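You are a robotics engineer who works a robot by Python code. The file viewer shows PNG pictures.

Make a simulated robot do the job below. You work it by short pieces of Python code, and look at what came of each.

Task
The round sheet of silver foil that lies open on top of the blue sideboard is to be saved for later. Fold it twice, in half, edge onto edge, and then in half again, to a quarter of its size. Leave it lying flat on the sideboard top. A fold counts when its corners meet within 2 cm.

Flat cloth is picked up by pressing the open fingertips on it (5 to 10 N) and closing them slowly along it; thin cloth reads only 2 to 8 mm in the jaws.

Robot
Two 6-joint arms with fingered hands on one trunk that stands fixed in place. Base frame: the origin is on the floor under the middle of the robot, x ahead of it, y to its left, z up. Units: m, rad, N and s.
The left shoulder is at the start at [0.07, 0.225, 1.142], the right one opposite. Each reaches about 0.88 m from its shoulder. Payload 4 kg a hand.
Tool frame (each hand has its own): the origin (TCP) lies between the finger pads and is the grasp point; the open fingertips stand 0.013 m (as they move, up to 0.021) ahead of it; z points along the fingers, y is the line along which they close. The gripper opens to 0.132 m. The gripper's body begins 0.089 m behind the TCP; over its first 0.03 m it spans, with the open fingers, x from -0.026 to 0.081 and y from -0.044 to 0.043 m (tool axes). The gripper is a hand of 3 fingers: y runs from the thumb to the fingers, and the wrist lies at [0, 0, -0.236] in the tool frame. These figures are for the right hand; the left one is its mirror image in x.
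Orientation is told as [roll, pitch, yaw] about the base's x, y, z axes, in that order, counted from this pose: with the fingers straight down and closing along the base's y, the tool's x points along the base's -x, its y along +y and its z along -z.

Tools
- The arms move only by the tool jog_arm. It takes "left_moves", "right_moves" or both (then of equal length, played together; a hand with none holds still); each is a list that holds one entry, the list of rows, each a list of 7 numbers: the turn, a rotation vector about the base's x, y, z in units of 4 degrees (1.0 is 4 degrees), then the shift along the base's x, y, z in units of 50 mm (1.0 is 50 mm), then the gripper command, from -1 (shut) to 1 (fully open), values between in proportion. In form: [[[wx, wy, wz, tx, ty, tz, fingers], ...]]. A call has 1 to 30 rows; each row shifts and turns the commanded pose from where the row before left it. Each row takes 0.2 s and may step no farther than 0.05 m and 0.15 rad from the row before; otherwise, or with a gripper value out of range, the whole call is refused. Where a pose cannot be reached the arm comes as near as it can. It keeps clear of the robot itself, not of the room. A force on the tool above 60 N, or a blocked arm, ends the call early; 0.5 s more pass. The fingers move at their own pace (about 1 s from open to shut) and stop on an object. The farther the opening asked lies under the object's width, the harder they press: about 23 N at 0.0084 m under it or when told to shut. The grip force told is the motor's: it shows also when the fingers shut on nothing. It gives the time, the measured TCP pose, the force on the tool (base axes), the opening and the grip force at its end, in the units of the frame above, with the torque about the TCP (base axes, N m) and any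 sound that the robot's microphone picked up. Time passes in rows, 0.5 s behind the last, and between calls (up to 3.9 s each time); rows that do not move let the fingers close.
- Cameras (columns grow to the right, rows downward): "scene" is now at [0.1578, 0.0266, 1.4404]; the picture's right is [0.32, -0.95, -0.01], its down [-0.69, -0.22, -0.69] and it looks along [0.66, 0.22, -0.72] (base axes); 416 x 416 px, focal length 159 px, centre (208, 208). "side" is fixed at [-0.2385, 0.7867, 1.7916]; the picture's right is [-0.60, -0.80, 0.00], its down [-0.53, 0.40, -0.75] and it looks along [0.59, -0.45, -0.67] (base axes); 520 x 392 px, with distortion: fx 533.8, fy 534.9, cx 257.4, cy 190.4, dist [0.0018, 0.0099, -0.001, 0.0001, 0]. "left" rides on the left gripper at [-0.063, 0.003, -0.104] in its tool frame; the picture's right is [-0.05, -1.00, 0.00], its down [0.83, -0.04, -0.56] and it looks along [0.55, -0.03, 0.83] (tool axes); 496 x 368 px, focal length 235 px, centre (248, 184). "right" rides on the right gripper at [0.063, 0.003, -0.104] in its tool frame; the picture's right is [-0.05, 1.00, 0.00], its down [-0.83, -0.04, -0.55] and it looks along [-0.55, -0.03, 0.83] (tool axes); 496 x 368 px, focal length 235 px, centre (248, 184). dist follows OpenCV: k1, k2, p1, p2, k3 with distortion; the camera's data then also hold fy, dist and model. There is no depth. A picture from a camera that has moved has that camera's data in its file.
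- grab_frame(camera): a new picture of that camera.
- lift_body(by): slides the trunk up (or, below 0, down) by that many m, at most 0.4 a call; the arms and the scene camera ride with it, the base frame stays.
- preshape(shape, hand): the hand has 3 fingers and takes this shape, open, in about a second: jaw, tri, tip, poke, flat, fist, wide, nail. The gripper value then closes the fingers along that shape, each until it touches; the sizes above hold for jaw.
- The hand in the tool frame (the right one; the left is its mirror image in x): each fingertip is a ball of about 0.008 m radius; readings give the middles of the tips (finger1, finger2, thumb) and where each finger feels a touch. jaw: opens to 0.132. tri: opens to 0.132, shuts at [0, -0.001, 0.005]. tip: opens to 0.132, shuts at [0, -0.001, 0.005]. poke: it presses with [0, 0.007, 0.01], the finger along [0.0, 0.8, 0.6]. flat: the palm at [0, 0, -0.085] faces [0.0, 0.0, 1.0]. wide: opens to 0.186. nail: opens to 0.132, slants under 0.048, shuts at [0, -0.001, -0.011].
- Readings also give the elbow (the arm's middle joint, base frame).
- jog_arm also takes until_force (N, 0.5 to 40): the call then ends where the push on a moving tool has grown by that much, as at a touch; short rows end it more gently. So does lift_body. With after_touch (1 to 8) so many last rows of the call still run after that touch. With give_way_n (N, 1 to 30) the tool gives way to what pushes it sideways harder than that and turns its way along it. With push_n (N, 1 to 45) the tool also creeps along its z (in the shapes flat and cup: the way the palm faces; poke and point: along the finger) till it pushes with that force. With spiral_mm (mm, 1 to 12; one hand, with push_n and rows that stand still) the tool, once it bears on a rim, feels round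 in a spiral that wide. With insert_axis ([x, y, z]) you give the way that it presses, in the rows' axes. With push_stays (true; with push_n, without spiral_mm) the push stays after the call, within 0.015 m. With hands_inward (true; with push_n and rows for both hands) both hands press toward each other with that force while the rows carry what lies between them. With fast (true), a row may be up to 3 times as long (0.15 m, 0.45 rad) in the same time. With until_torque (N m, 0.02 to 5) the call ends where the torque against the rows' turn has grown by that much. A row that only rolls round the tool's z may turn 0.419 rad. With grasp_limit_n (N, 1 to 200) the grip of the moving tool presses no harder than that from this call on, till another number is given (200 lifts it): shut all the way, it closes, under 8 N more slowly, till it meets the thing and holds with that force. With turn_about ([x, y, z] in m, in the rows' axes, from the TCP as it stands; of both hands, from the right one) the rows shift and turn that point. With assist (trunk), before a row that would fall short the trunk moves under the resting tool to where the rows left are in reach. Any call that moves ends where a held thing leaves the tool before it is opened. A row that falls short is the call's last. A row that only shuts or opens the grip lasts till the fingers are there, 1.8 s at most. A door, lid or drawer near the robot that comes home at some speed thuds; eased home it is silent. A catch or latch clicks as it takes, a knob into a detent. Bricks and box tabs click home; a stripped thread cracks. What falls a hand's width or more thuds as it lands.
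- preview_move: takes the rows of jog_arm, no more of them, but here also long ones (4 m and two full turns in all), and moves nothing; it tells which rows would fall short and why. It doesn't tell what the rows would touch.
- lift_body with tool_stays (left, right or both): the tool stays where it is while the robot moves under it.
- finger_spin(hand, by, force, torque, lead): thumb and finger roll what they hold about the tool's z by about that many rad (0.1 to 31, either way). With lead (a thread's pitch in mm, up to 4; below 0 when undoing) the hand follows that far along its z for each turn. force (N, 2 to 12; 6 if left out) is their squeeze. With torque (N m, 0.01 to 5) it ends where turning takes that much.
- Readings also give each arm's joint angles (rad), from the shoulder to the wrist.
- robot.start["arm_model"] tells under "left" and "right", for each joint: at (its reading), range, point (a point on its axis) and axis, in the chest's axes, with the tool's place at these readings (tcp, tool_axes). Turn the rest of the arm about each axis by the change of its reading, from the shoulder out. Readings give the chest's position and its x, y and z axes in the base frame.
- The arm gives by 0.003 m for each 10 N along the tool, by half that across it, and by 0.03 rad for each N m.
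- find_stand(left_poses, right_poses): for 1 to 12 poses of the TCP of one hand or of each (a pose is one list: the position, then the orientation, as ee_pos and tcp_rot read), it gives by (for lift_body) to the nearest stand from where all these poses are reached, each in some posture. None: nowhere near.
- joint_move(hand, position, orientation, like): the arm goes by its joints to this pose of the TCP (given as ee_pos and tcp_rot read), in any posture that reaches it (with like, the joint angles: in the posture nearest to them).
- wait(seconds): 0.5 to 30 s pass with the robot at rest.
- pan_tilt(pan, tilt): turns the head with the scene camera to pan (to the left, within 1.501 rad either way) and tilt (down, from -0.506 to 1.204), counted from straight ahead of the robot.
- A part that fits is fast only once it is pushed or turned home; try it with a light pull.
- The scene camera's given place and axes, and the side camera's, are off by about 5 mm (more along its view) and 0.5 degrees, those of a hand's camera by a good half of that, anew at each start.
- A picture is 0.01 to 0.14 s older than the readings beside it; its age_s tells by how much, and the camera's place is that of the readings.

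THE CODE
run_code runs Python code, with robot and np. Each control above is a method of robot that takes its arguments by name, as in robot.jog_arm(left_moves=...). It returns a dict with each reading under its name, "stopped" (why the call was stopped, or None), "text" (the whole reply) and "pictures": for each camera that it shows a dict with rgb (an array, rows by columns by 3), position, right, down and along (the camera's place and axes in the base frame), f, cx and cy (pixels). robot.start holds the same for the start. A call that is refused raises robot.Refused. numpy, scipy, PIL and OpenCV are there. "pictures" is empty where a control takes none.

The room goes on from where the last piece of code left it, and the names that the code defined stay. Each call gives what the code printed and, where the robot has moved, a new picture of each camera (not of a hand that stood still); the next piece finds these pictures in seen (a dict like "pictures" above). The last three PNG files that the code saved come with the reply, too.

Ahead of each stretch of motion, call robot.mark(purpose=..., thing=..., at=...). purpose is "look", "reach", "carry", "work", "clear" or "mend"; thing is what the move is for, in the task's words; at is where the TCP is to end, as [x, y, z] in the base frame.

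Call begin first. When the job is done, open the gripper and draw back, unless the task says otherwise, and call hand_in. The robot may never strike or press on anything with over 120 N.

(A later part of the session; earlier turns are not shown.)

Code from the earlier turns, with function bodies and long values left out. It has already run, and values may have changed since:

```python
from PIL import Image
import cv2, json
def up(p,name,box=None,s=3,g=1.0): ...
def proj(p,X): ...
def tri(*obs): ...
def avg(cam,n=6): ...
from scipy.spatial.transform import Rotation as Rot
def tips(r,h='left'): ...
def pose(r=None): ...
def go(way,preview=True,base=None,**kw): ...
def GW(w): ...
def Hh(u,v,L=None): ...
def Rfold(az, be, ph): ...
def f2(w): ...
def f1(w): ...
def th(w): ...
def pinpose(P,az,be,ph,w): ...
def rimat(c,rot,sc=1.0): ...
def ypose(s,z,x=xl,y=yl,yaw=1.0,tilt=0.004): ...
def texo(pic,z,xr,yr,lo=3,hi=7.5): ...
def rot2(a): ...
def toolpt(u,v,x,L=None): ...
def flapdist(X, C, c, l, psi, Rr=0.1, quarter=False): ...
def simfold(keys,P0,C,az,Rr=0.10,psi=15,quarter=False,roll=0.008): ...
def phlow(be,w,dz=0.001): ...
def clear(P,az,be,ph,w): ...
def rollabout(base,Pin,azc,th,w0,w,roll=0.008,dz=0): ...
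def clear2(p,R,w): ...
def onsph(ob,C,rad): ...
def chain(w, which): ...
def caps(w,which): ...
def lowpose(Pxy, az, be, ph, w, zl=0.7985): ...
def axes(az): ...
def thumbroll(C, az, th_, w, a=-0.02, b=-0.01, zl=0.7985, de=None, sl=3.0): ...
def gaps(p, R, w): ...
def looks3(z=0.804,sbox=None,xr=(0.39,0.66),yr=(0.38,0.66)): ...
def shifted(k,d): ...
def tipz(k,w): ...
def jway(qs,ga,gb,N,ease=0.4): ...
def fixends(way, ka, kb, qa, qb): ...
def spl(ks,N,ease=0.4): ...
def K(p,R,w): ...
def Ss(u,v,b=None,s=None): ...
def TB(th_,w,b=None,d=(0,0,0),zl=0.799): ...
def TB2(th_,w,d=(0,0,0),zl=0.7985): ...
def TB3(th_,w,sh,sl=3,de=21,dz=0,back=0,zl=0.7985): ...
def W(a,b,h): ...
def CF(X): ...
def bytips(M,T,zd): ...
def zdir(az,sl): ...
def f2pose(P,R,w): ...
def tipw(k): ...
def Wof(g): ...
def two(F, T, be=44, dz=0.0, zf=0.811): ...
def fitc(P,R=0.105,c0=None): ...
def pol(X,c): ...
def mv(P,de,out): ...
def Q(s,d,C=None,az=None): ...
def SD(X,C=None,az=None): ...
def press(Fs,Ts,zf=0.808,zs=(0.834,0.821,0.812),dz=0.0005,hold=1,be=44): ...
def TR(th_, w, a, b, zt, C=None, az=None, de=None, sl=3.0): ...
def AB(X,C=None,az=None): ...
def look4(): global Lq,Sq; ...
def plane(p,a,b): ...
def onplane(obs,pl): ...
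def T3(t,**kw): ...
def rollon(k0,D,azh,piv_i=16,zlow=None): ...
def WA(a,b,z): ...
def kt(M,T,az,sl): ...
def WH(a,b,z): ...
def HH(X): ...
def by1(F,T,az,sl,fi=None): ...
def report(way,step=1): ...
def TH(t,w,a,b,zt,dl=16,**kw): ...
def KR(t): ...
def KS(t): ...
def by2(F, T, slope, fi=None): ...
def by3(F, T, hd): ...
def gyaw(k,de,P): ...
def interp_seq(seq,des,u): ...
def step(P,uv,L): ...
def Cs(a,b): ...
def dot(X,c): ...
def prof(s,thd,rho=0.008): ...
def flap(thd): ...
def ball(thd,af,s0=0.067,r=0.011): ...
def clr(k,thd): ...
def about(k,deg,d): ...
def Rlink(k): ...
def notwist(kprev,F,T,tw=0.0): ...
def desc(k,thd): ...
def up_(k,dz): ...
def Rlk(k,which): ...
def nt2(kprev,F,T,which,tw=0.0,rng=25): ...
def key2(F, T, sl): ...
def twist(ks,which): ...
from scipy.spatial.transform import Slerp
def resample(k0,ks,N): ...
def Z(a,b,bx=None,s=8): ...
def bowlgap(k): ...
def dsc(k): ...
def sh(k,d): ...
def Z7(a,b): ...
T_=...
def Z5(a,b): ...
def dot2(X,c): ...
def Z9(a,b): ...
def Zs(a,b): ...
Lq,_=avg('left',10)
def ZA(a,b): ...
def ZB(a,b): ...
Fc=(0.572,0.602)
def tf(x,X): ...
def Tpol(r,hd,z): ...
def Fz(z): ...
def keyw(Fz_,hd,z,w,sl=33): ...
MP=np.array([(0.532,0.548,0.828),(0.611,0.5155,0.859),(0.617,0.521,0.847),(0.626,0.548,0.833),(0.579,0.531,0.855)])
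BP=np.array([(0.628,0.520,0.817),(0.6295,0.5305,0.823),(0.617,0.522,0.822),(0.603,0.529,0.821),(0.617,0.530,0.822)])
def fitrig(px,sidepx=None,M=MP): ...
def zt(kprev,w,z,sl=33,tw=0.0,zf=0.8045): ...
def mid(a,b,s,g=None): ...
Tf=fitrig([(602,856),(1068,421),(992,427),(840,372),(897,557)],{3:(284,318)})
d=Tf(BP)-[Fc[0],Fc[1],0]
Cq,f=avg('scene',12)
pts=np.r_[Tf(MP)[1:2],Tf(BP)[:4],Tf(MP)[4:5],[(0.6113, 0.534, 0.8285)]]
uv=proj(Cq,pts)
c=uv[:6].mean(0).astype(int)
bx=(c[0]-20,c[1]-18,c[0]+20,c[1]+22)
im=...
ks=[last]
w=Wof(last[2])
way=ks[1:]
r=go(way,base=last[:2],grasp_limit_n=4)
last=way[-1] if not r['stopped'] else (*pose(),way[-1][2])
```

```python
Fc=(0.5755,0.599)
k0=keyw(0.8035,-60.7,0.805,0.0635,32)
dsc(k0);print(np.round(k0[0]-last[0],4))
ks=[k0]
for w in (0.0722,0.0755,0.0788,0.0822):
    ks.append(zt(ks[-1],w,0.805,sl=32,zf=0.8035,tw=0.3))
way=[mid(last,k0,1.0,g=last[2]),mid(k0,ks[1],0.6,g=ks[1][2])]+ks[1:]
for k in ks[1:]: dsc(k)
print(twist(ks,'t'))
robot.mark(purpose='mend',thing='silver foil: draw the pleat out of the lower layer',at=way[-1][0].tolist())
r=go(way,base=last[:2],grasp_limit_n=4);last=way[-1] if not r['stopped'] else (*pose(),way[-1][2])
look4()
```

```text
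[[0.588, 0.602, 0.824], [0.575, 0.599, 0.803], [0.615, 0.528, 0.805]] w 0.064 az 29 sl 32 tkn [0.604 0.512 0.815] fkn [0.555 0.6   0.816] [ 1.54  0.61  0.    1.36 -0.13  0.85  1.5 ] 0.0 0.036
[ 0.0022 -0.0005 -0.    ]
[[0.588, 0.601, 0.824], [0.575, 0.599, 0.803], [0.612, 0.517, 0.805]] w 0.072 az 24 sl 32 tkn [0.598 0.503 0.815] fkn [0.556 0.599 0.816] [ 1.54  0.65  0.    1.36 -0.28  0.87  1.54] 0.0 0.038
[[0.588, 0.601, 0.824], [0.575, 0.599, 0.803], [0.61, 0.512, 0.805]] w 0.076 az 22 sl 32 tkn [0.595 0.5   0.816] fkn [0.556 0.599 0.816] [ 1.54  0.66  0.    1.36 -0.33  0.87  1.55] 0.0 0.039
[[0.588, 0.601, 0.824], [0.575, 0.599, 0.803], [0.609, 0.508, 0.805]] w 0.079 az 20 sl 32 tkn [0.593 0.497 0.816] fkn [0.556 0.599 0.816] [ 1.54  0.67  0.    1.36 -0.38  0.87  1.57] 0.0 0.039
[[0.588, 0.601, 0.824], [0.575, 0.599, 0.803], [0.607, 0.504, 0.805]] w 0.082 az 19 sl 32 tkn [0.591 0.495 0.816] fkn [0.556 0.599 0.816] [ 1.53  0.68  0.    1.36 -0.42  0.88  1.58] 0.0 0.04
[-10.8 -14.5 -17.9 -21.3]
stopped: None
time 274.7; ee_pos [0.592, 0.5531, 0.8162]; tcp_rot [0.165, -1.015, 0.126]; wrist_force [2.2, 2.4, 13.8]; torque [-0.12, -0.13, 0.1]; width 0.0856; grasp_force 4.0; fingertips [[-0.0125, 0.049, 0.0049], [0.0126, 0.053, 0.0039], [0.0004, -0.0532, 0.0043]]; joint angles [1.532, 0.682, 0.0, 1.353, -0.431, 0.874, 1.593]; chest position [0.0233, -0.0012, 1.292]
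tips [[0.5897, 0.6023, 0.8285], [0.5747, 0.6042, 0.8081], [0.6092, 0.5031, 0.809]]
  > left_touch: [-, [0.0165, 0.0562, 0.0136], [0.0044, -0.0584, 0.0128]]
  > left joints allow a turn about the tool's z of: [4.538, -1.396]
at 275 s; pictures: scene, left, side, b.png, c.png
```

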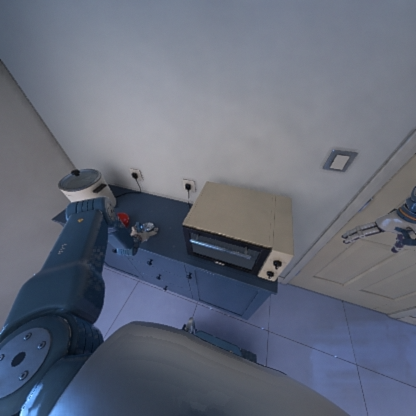

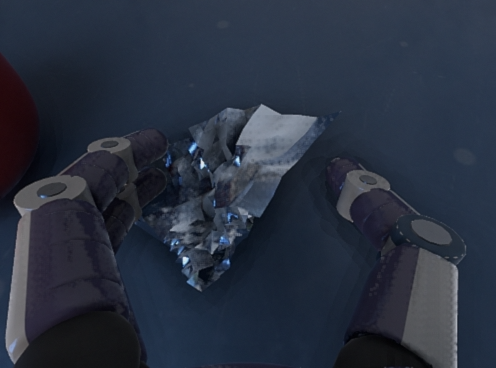

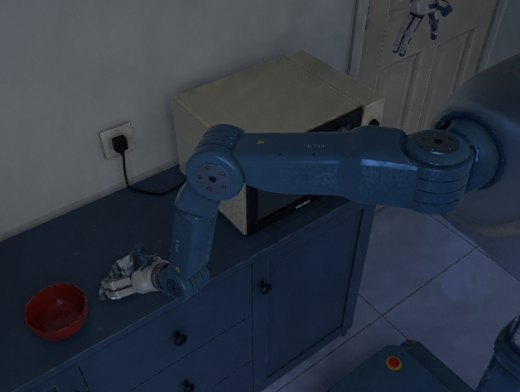

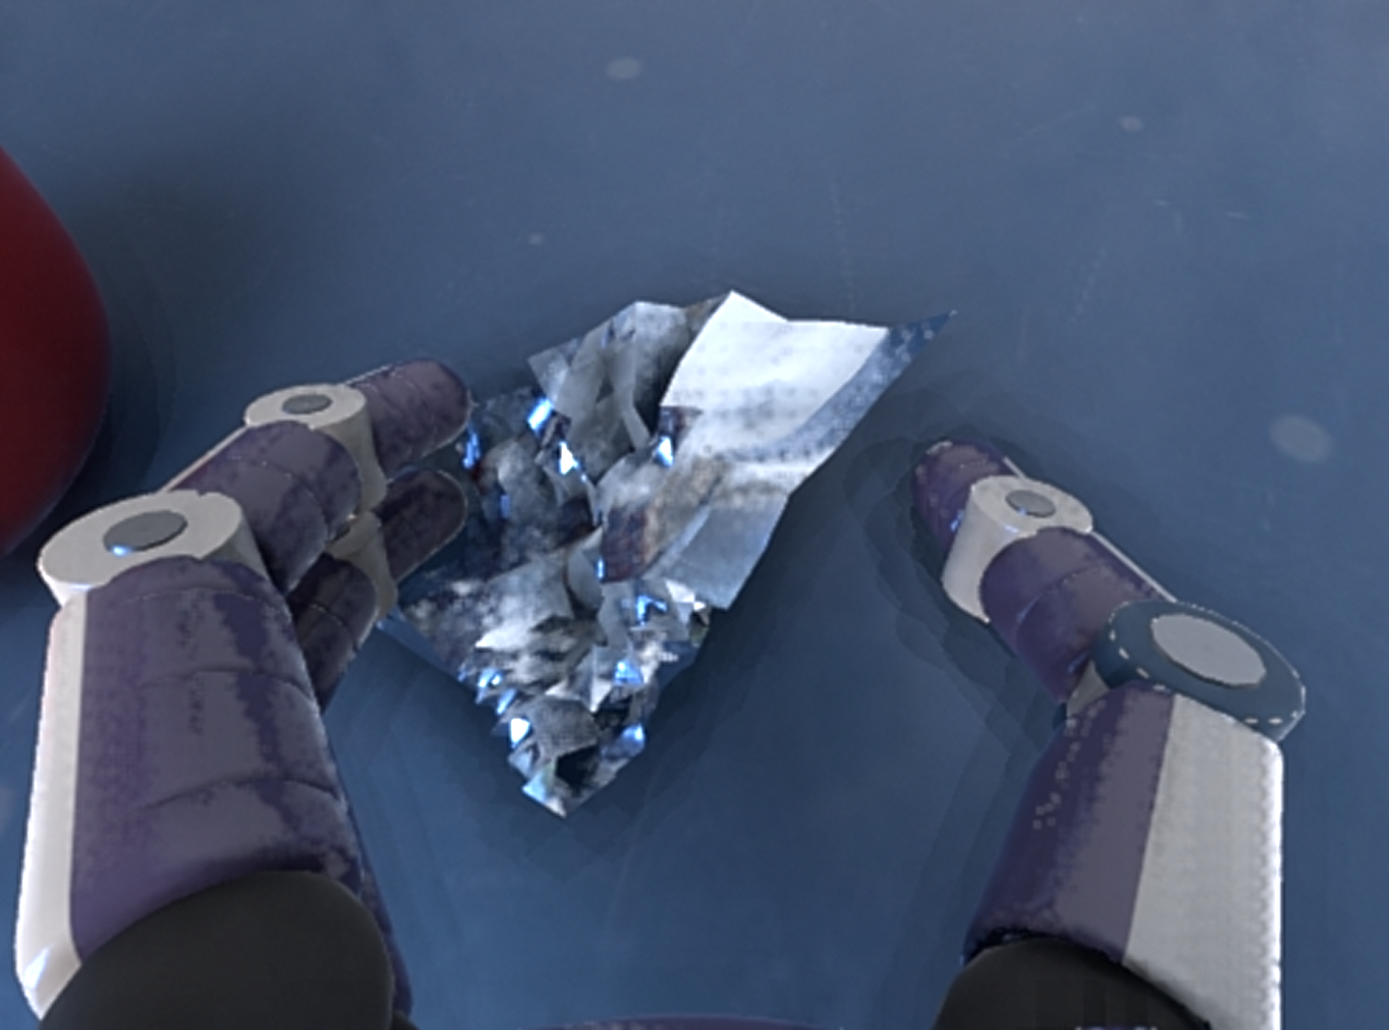

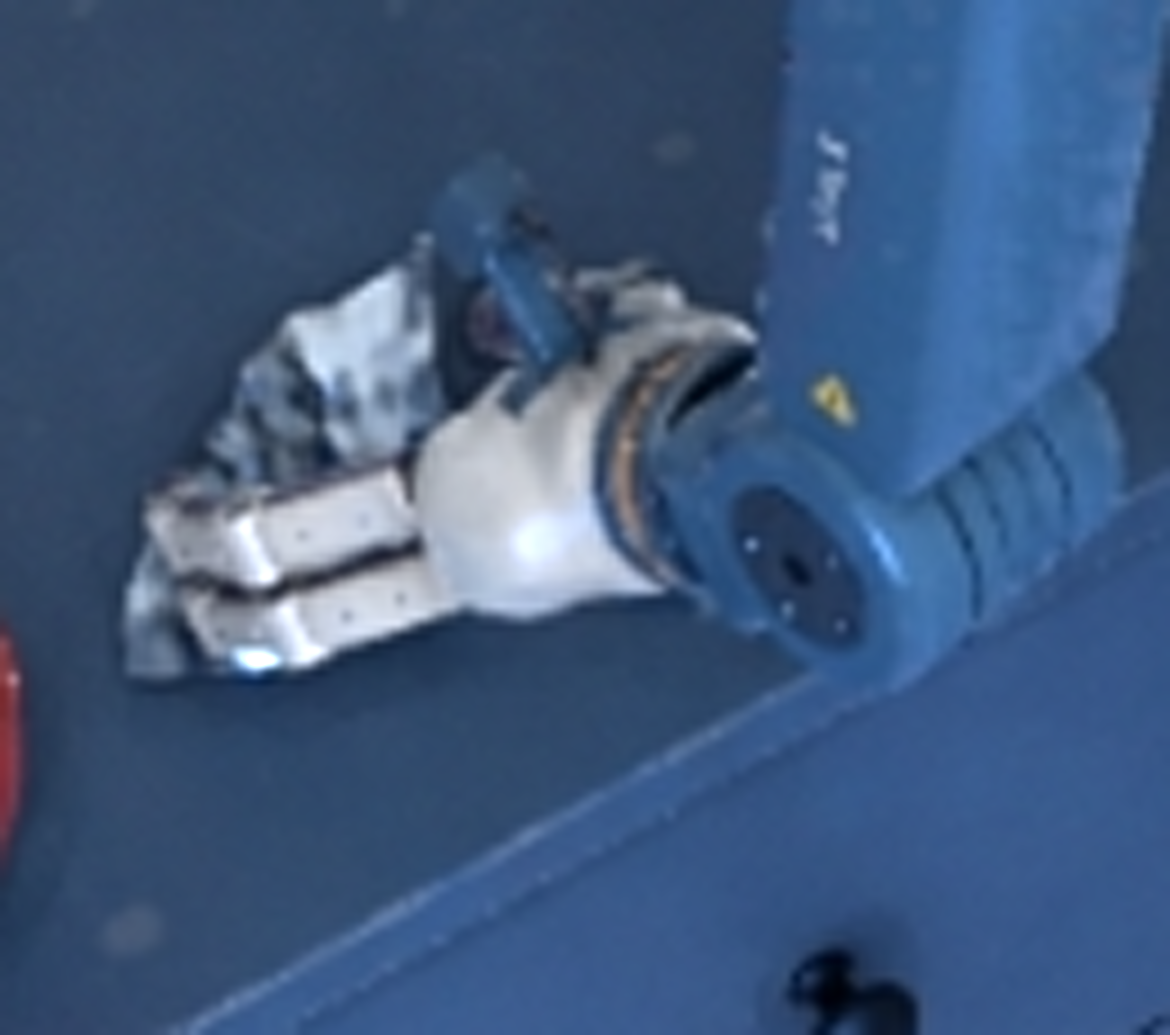

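```python
Fc=(0.5747,0.6042)
Tf=fitrig([(565,817),(957,311),(888,327),(733,291),(790,493)],{3:(288,313),1:(428,232)})
print(Tf(MP).round(3));print(Tf(BP).round(3))
print((proj(Lq,Tf(BP))+.5)*2.8)
def scn(pts,name='a.png',n=16):
    global Cq
    Cq,f=avg('scene',n);uv=proj(Cq,pts)
    c=uv[:6].mean(0).astype(int);bx=(c[0]-14,c[1]-12,c[0]+14,c[1]+16)
    im=np.clip(cv2.resize(Cq['rgb'][bx[1]:bx[3],bx[0]:bx[2]],None,fx=24,fy=24,interpolation=cv2.INTER_LANCZOS4)*1.8,0,255).astype(np.uint8);i0=im.copy()
    for i,(u,v) in enumerate(uv):
        a,b=int((u-1.2-bx[0]+.5)*24),int((v-.5-bx[1]+.5)*24);cv2.circle(im,(a,b),4,(255,0,0),-1);cv2.putText(im,str(i),(a+6,b),0,0.6,(255,255,0),1)
    Image.fromarray(np.hstack([i0,im])).save(name)
scn(np.r_[Tf(MP)[1:2],Tf(BP)[:4],Tf(MP)[4:5],[(0.6092, 0.5031, 0.809)]])
up(Lq,'b.png',box=(230,90,380,250),s=7,g=2.6)
```

```text
[ 6.6 -2.5  0.7] [0.0012 0.0073 0.0009] [ 0.6  0.5 -1.6  0.3  1.8 -2.   1.2  0.4 -0.3 -0.   0.6  3.7  0.9  1.1
  2.5  0.6  2.6]
[[0.533 0.552 0.82 ]
 [0.611 0.517 0.851]
 [0.617 0.524 0.84 ]
 [0.627 0.553 0.83 ]
 [0.579 0.533 0.847]]
[[0.63  0.527 0.811]
 [0.631 0.536 0.818]
 [0.619 0.528 0.815]
 [0.604 0.535 0.814]
 [0.618 0.536 0.816]]
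[[859.06867412 371.40260544]
 [818.68580306 334.98012606]
 [845.89900455 400.15908248]
 [794.57357208 453.86105713]
 [806.58197437 389.20680045]]
at 275 s; pictures: a.png, b.png
```

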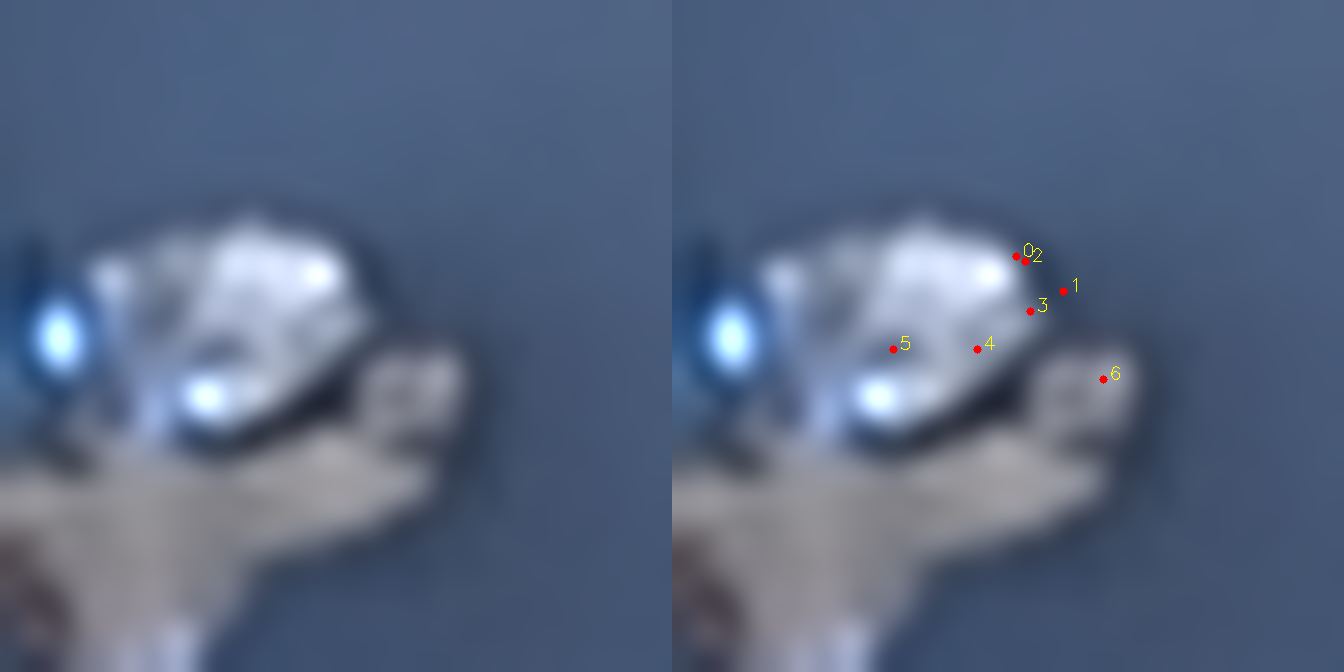

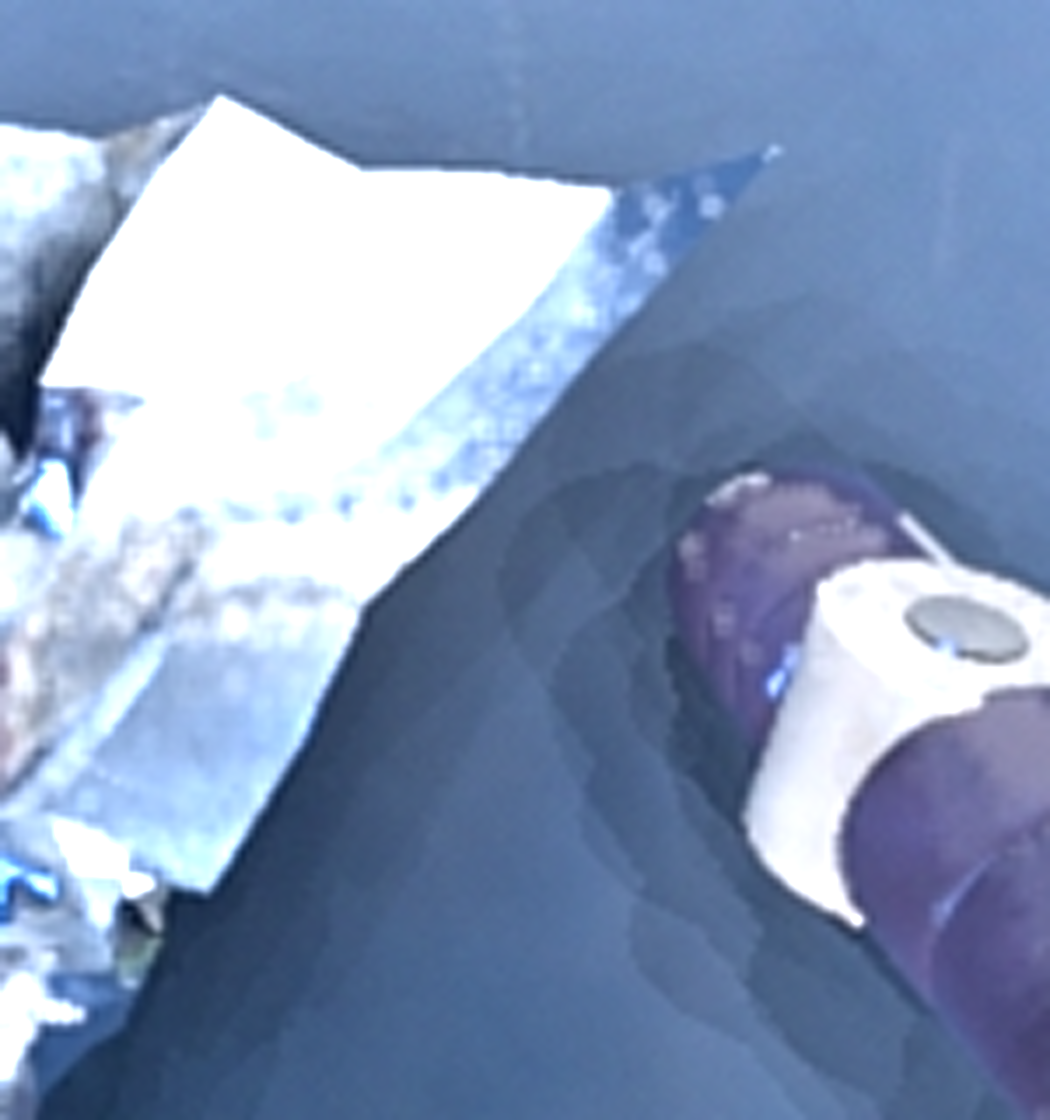

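```python
Fc=(0.5747,0.6025)
w=Wof(last[2]);d=tipw(last)[2]-tipw(last)[1];print(np.degrees(np.arctan2(d[1],d[0])),w)
k=keyw(0.8045,-71.5,0.810,w,32);ks=[(k[0],k[1],last[2])]
for z in (0.817,0.823):
    k=zt(ks[-1],w,z,sl=31);ks.append((k[0],k[1],last[2]))
way=list(ks)
for w,z in [(0.0778,0.825),(0.0733,0.825),(0.0688,0.8245),(0.0643,0.8235)]:
    k=zt(ks[-1],w,z,sl=29);way+=[mid(ks[-1],k,0.5),k];ks.append(k)
for k in ks: dsc(k)
d=tipw(ks[-1])[2]-tipw(ks[-1])[1];print(np.degrees(np.arctan2(d[1],d[0])),np.hypot(*d[:2]))
robot.mark(purpose='mend',thing='silver foil: thumb deeper in between the two layers',at=way[-1][0].tolist())
r=go(way,base=last[:2],grasp_limit_n=4);last=way[-1] if not r['stopped'] else (*pose(),way[-1][2])
look4()
```

```text
-71.48965841788488 0.08220198961741787
[[0.587, 0.605, 0.825], [0.575, 0.603, 0.804], [0.606, 0.508, 0.81]] w 0.082 az 17 sl 32 tkn [0.59  0.499 0.821] fkn [0.555 0.603 0.817] [ 1.54  0.7   0.    1.36 -0.48  0.87  1.64] 0.0 0.035
[[0.587, 0.606, 0.825], [0.575, 0.603, 0.804], [0.606, 0.508, 0.817]] w 0.082 az 15 sl 31 tkn [0.589 0.5   0.828] fkn [0.554 0.603 0.816] [ 1.54  0.72  0.    1.35 -0.55  0.89  1.74] 0.0 0.033
[[0.586, 0.607, 0.825], [0.575, 0.603, 0.804], [0.606, 0.509, 0.823]] w 0.082 az 13 sl 31 tkn [0.589 0.501 0.835] fkn [0.554 0.604 0.816] [ 1.54  0.74  0.    1.34 -0.61  0.88  1.82] 0.0 0.031
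[[0.585, 0.608, 0.825], [0.575, 0.603, 0.804], [0.608, 0.515, 0.825]] w 0.078 az 14 sl 29 tkn [0.591 0.506 0.836] fkn [0.554 0.604 0.815] [ 1.52  0.73  0.    1.34 -0.56  0.93  1.84] 0.0 0.03
[[0.585, 0.609, 0.825], [0.575, 0.603, 0.804], [0.61, 0.521, 0.825]] w 0.073 az 17 sl 29 tkn [0.595 0.51  0.836] fkn [0.553 0.605 0.814] [ 1.53  0.71  0.    1.34 -0.49  0.93  1.83] 0.0 0.029
[[0.585, 0.609, 0.825], [0.575, 0.603, 0.804], [0.613, 0.527, 0.824]] w 0.069 az 20 sl 29 tkn [0.599 0.514 0.835] fkn [0.553 0.605 0.814] [ 1.53  0.7   0.    1.35 -0.41  0.92  1.81] 0.0 0.028
[[0.584, 0.61, 0.825], [0.575, 0.603, 0.804], [0.614, 0.533, 0.824]] w 0.064 az 23 sl 29 tkn [0.602 0.518 0.834] fkn [0.553 0.605 0.814] [ 1.53  0.67  0.    1.35 -0.33  0.92  1.79] 0.0 0.027
-60.19376772295244 0.07996213072260505
stopped: stopped in row 3 (left hand): the held thing left the tool; the commanded pose is now the measured one
time 275.7; ee_pos [0.5924, 0.5552, 0.8182]; tcp_rot [0.095, -1.016, 0.181]; wrist_force [0.1, 0.1, 1.6]; torque [0.08, 0.01, -0.02]; width 0.0816; grasp_force 0.2; fingertips [[-0.0125, 0.049, 0.0049], [0.0117, 0.0495, 0.0059], [-0.0003, -0.0504, 0.0043]]; joint angles [1.545, 0.705, 0.0, 1.353, -0.489, 0.867, 1.644]; chest position [0.0255, -0.0001, 1.2906]
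tips [[0.5902, 0.6049, 0.8287], [0.5784, 0.6033, 0.8076], [0.6091, 0.5077, 0.8137]]
  > left_touch: [-, [0.0157, 0.0521, 0.0143], -]
  > left joints allow a turn about the tool's z of: [4.712, -1.222]
  > stopped in row 3 (left hand): the held thing left the tool; the commanded pose is now the measured one
at 276 s; pictures: scene, left, side, b.png, c.png
```

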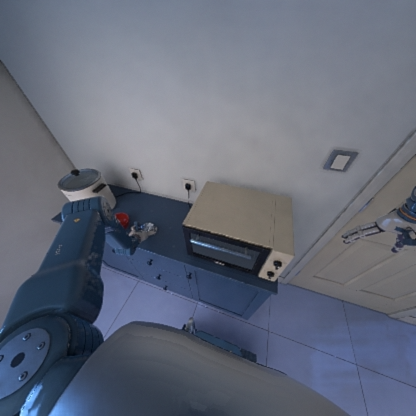

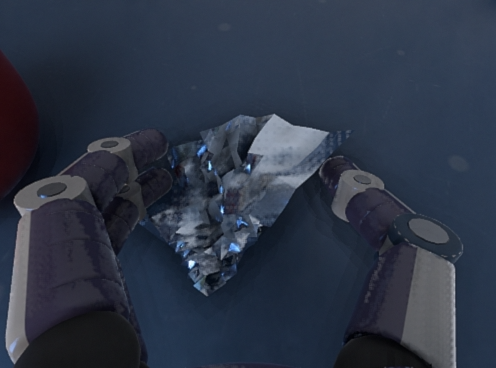

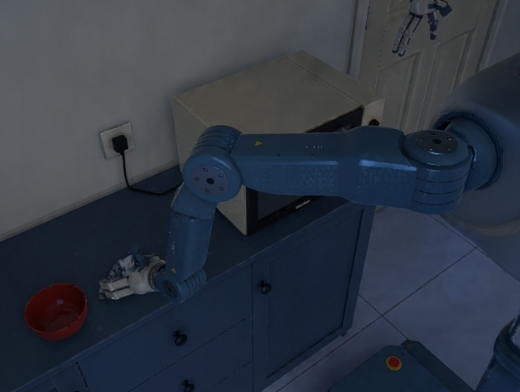

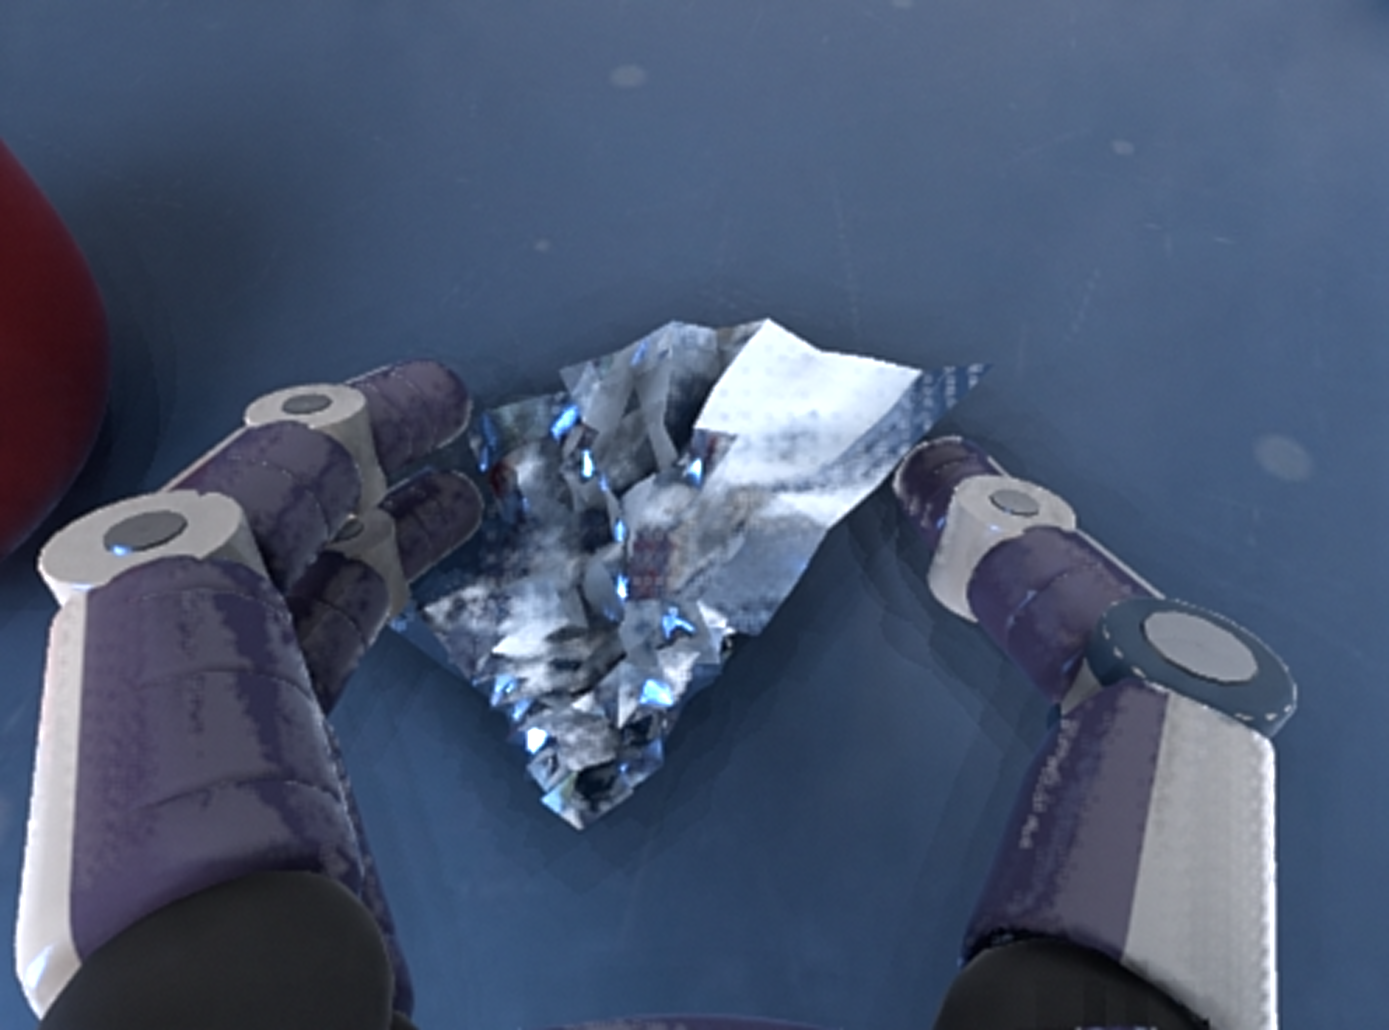

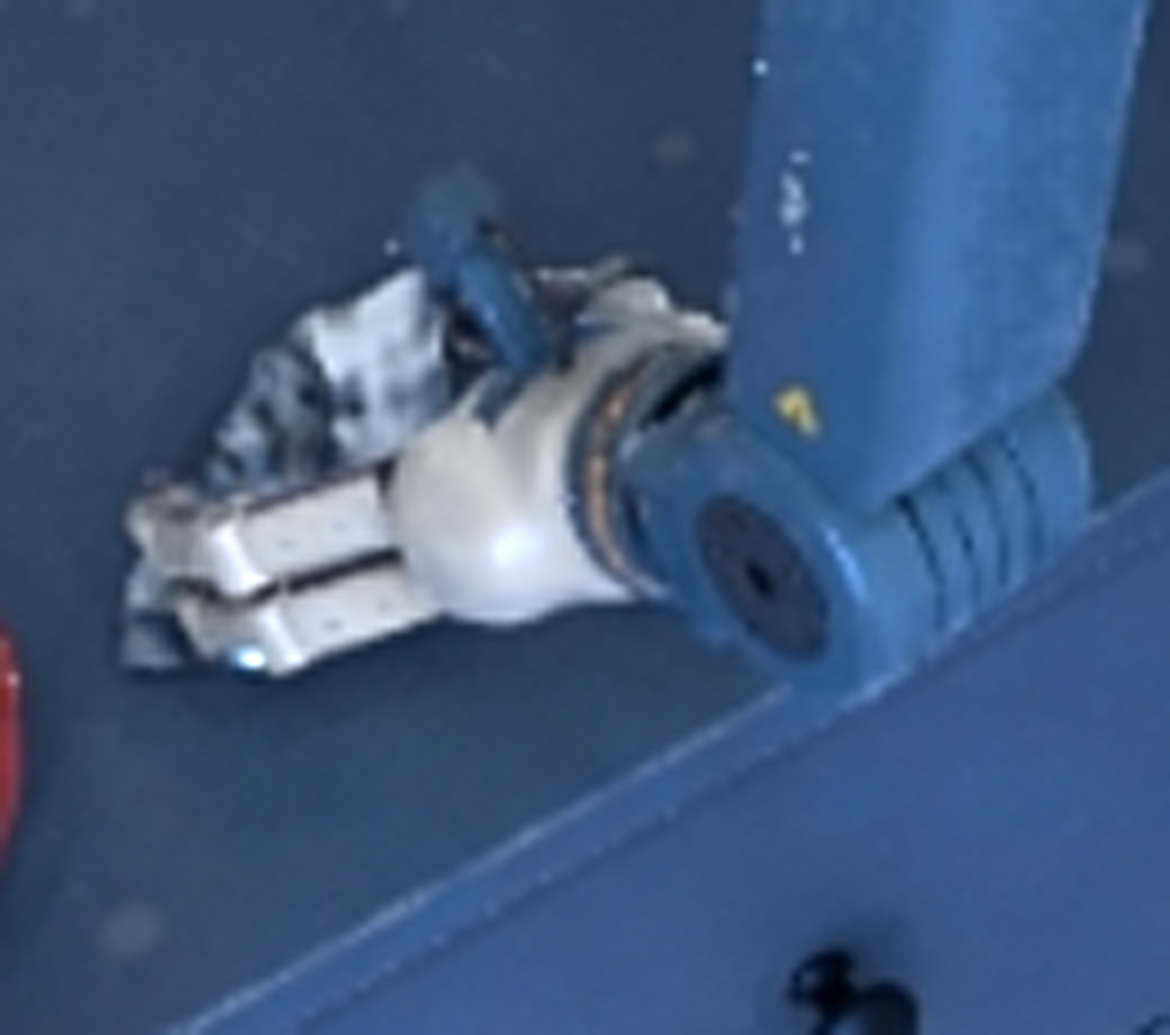

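```python
last=(*pose(),GW(0.0822));Fc=(0.5784,0.6033)
Tf=fitrig([(582,830),(992,364),(920,371),(768,319),(832,526)],{3:(297,320)})
print(Tf(MP).round(3));print(Tf(BP).round(3))
d=Tf(BP)-[Fc[0],Fc[1],0];print(np.hypot(d[:,0],d[:,1]).round(3),np.degrees(np.arctan2(d[:,1],d[:,0])).round(1))
d=tipw(last)[2]-tipw(last)[1];print(np.degrees(np.arctan2(d[1],d[0])),np.hypot(*d[:2]));dsc(last)
print(tri(Hh(768,319),Ss(297,320)),tri(Hh(920,371),Ss(418,270)),tri(Hh(672,320),Ss(255,350)))
scn(np.r_[Tf(MP)[1:2],Tf(BP)[:4],Tf(MP)[4:5],[(0.6091, 0.5077, 0.8137)]])
```

```text
[ 8.4 -1.2 -2. ] [0.003  0.0065 0.0015] [ 0.9  0.2 -1.3  0.1  1.6 -1.8  0.6  1.4 -0.9  0.2  1.5  3.3  1.5  2.1
  1.4]
[[0.533 0.553 0.82 ]
 [0.61  0.514 0.848]
 [0.616 0.521 0.837]
 [0.626 0.549 0.827]
 [0.578 0.531 0.845]]
[[0.628 0.524 0.807]
 [0.63  0.533 0.815]
 [0.617 0.525 0.812]
 [0.603 0.533 0.812]
 [0.617 0.533 0.813]]
[0.094 0.087 0.087 0.075 0.08 ] [-58.2 -53.9 -63.8 -70.7 -61.1]
-71.86755020703598 0.09976158574281271
[[0.59, 0.605, 0.828], [0.578, 0.602, 0.808], [0.609, 0.507, 0.813]] w 0.082 az 17 sl 32 tkn [0.592 0.498 0.825] fkn [0.558 0.602 0.82 ] [ 1.55  0.71  0.    1.36 -0.49  0.87  1.64] 0.0 0.036
(array([0.63111043, 0.54987579, 0.82479131]), [0.0014139856571074103, 0.0014139856571075329]) (array([0.59989442, 0.52492592, 0.8563472 ]), [0.0011694815279947564, 0.001169481527994692]) (array([0.61823083, 0.56555612, 0.83488297]), [0.002285044402449106, 0.0022850444024492254])
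at 276 s; pictures: a.png
```

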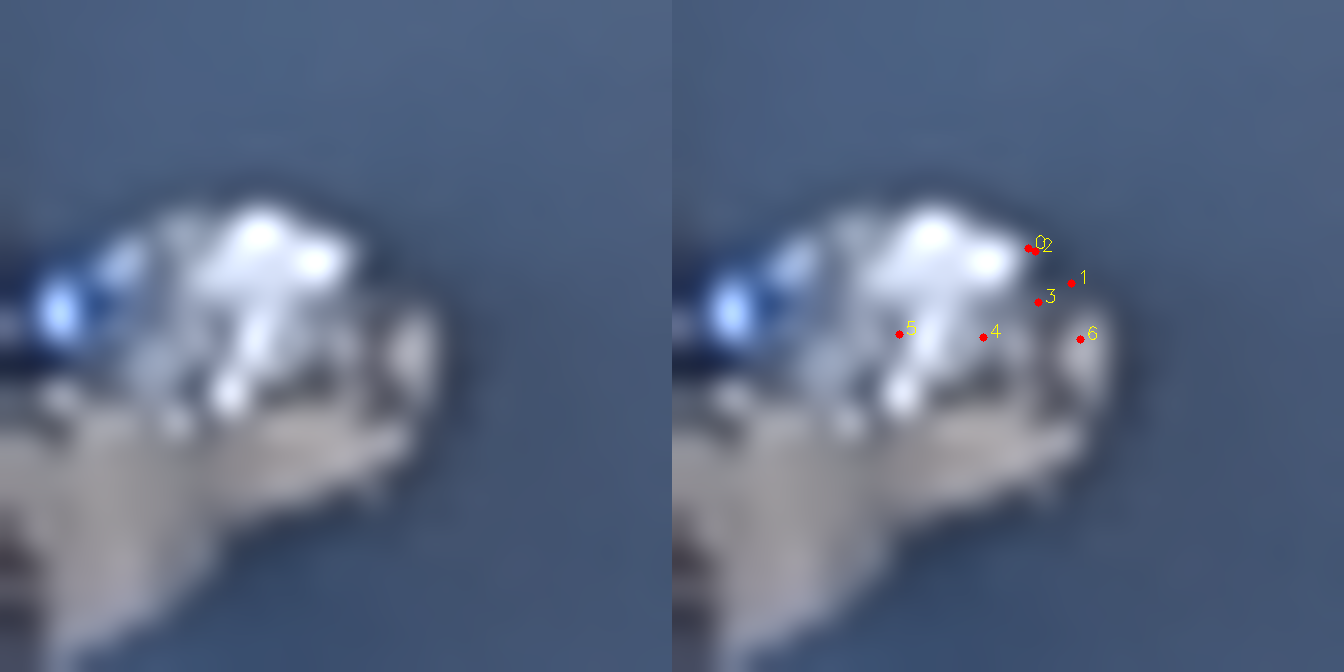

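```python
w=0.0822;Fc=(0.5780,0.6028)
k=keyw(0.805,-71.8,0.817,w,31);ks=[(k[0],k[1],last[2])]
k=zt(ks[-1],w,0.822,sl=30);ks.append((k[0],k[1],last[2]))
way=list(ks)
for w,z in [(0.0774,0.823),(0.0726,0.823),(0.0678,0.8225),(0.063,0.8215)]:
    k=zt(ks[-1],w,z,sl=29);way+=[mid(ks[-1],k,0.5),k];ks.append(k)
dsc(ks[-1])
robot.mark(purpose='mend',thing='silver foil: thumb deeper in between the two layers',at=way[-1][0].tolist())
r=go(way,base=last[:2],grasp_limit_n=4);last=way[-1] if not r['stopped'] else (*pose(),way[-1][2])
look4()
```

```text
[[0.588, 0.61, 0.825], [0.578, 0.603, 0.804], [0.618, 0.535, 0.822]] w 0.063 az 25 sl 29 tkn [0.607 0.519 0.832] fkn [0.556 0.605 0.814] [ 1.52  0.65  0.    1.34 -0.28  0.91  1.76] 0.0 0.028
stopped: None
time 278.2; ee_pos [0.5955, 0.5696, 0.8227]; tcp_rot [-0.144, -1.064, 0.589]; wrist_force [1.8, 1.8, 7.5]; torque [0.39, 0.14, -0.08]; width 0.0567; grasp_force 0.5; fingertips [[-0.0114, 0.0355, 0.0049], [0.012, 0.0416, 0.005], [0.0004, -0.0347, 0.0037]]; joint angles [1.525, 0.656, 0.0, 1.34, -0.283, 0.904, 1.751]; chest position [0.0232, -0.0013, 1.2907]
tips [[0.5882, 0.6061, 0.8278], [0.5761, 0.6053, 0.8069], [0.6138, 0.5399, 0.823]]
  > left_touch: [-, [0.0166, 0.0418, 0.0142], -]
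  > left joints allow a turn about the tool's z of: [4.712, -1.222]
at 278 s; pictures: scene, left, side, b.png, c.png
```

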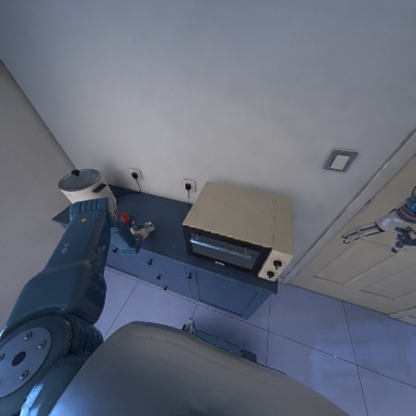

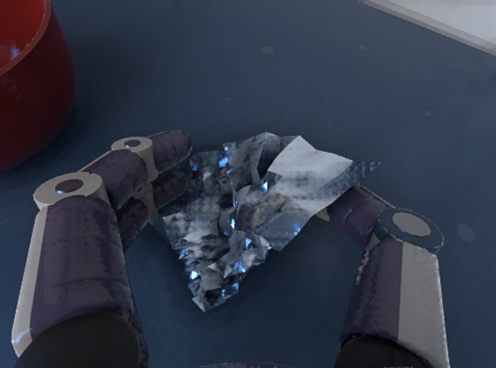

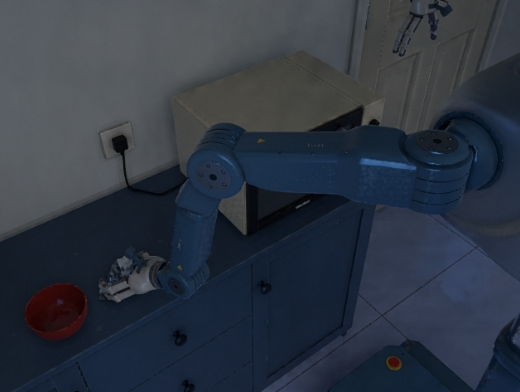

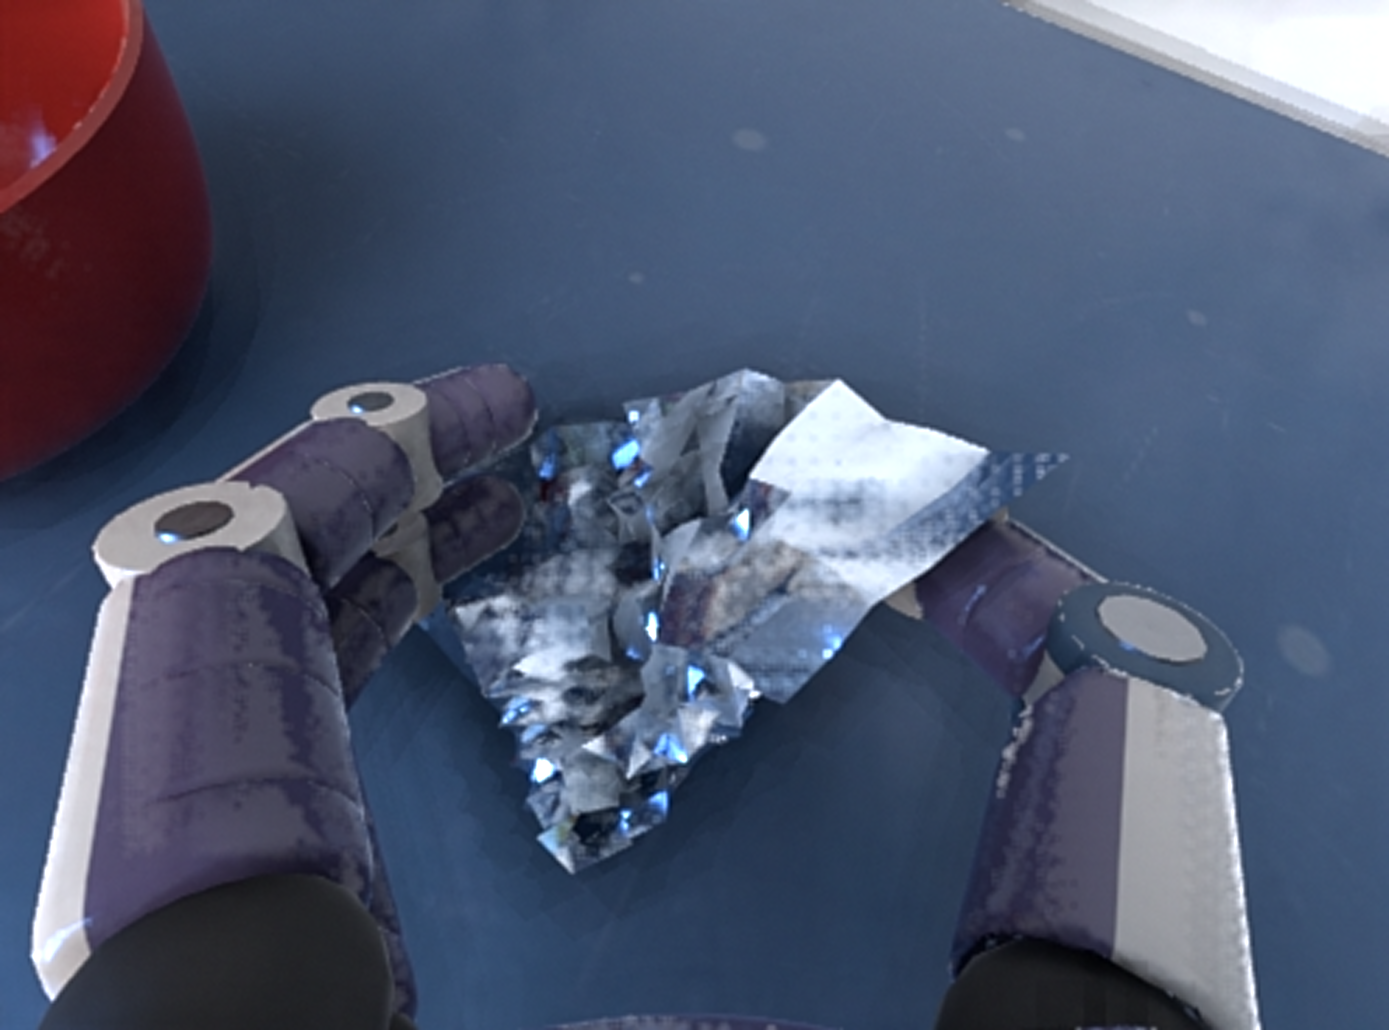

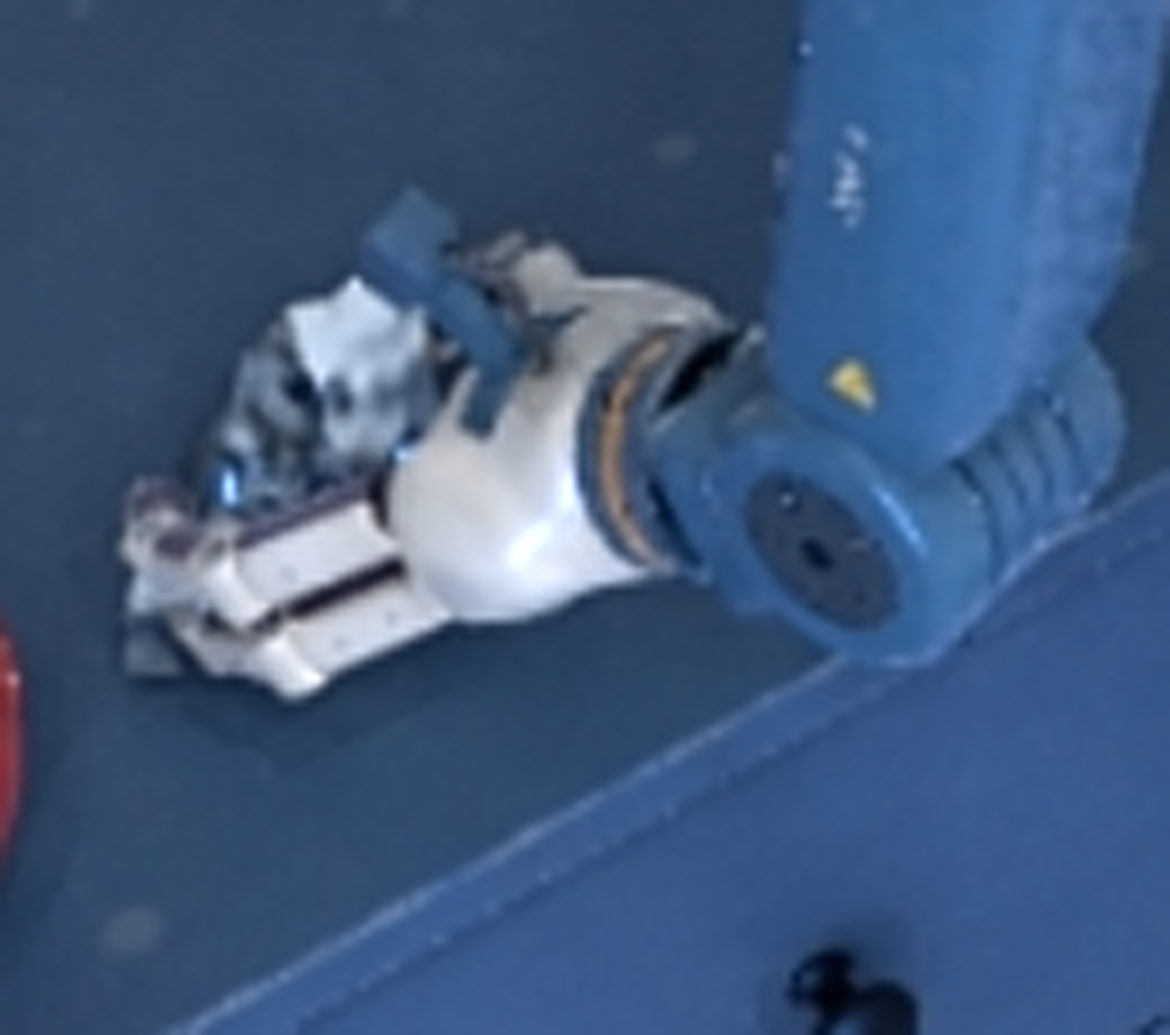

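```python
Fc0=Fc;Fc=(0.5761,0.6053)
Tf=fitrig([(574,874),(1072,454),(989,451),(839,379),(880,600)],{3:(285,310)})
print(Tf(MP).round(3));print(Tf(BP).round(3))
d=Tf(BP)-[Fc[0],Fc[1],0];print(np.hypot(d[:,0],d[:,1]).round(3),np.degrees(np.arctan2(d[:,1],d[:,0])).round(1))
print(tri(Hh(839,379),Ss(285,310)),tri(Hh(885,420),Ss(355,278)))
scn(np.r_[Tf(MP)[1:2],Tf(BP)[:4],Tf(MP)[4:5],[(0.6138, 0.5399, 0.823)]])
```

```text
[ 3.6 -3.   0.7] [0.001  0.0072 0.    ] [ 0.2  0.5 -1.7  0.8  2.6 -1.4  0.3  0.3 -0.  -0.3  0.5  3.6  0.   0.7
  2.6]
[[0.533 0.553 0.822]
 [0.61  0.52  0.855]
 [0.617 0.526 0.844]
 [0.626 0.554 0.832]
 [0.578 0.535 0.85 ]]
[[0.629 0.527 0.814]
 [0.63  0.537 0.821]
 [0.618 0.529 0.819]
 [0.604 0.535 0.818]
 [0.618 0.537 0.819]]
[0.095 0.087 0.087 0.075 0.08 ] [-55.8 -51.5 -61.3 -68.2 -58.6]
(array([0.6255896 , 0.55386587, 0.83561031]), [0.002063776777280307, 0.0020637767772802335]) (array([0.58100056, 0.54681848, 0.88255072]), [0.003107574557305832, 0.0031075745573060677])
at 278 s; pictures: a.png
```

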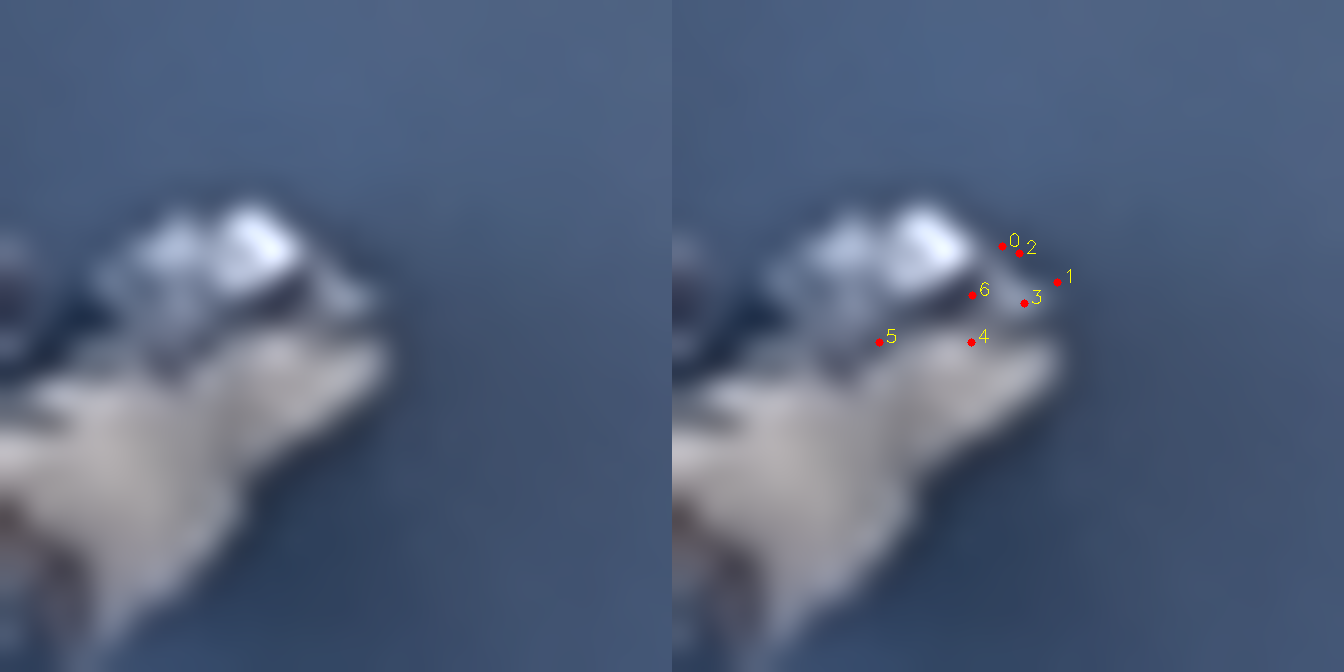

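```python
Fc=Fc0
ks=[last];w=Wof(last[2])
for z,zf in [(0.818,0.8045),(0.814,0.8045),(0.810,0.8042),(0.807,0.804),(0.8052,0.8035),(0.8048,0.8035)]:
    k=zt(ks[-1],w,z,sl=31,tw=0.25,zf=zf);ks.append((k[0],k[1],last[2]))
way=ks[1:]
dsc(way[-1])
robot.mark(purpose='mend',thing='silver foil: press the lower layer down',at=way[-1][0].tolist())
r=go(way,base=last[:2],grasp_limit_n=4);last=way[-1] if not r['stopped'] else (*pose(),way[-1][2])
look4()
T_=np.array(tips()[2]) if callable(tips) else None;print(T_)
scn(np.r_[Tf(MP)[1:2],Tf(BP)[:4],Tf(MP)[4:5],[T_]])
```

```text
[[0.59, 0.607, 0.824], [0.578, 0.603, 0.803], [0.621, 0.534, 0.805]] w 0.063 az 33 sl 31 tkn [0.611 0.517 0.814] fkn [0.558 0.603 0.816] [ 1.52  0.58  0.    1.33 -0.04  0.85  1.49] 0.0 0.034
stopped: None
time 279.7; ee_pos [0.5998, 0.5675, 0.8161]; tcp_rot [0.234, -1.018, 0.298]; wrist_force [0.8, 0.1, 10.0]; torque [0.22, 0.06, -0.04]; width 0.0556; grasp_force 0.9; fingertips [[-0.0124, 0.0345, 0.0052], [0.0121, 0.0401, 0.0045], [-0.0001, -0.0342, 0.0041]]; joint angles [1.524, 0.579, 0.0, 1.335, -0.035, 0.855, 1.48]; chest position [0.0229, -0.0017, 1.2907]
tips [[0.5934, 0.6019, 0.8282], [0.578, 0.6027, 0.8084], [0.619, 0.5396, 0.8099]]
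  > left_touch: [-, [0.0159, 0.0406, 0.0156], [0.0043, -0.0378, 0.0142]]
  > left joints allow a turn about the tool's z of: [4.363, -1.396]
Traceback (most recent call last):
  File "code258", line 10, in <module>
    T_=np.array(tips()[2]) if callable(tips) else None;print(T_)
                ~~~~^^
TypeError: tips() missing 1 required positional argument: 'r'
at 280 s; pictures: scene, left, side, b.png, c.png
```

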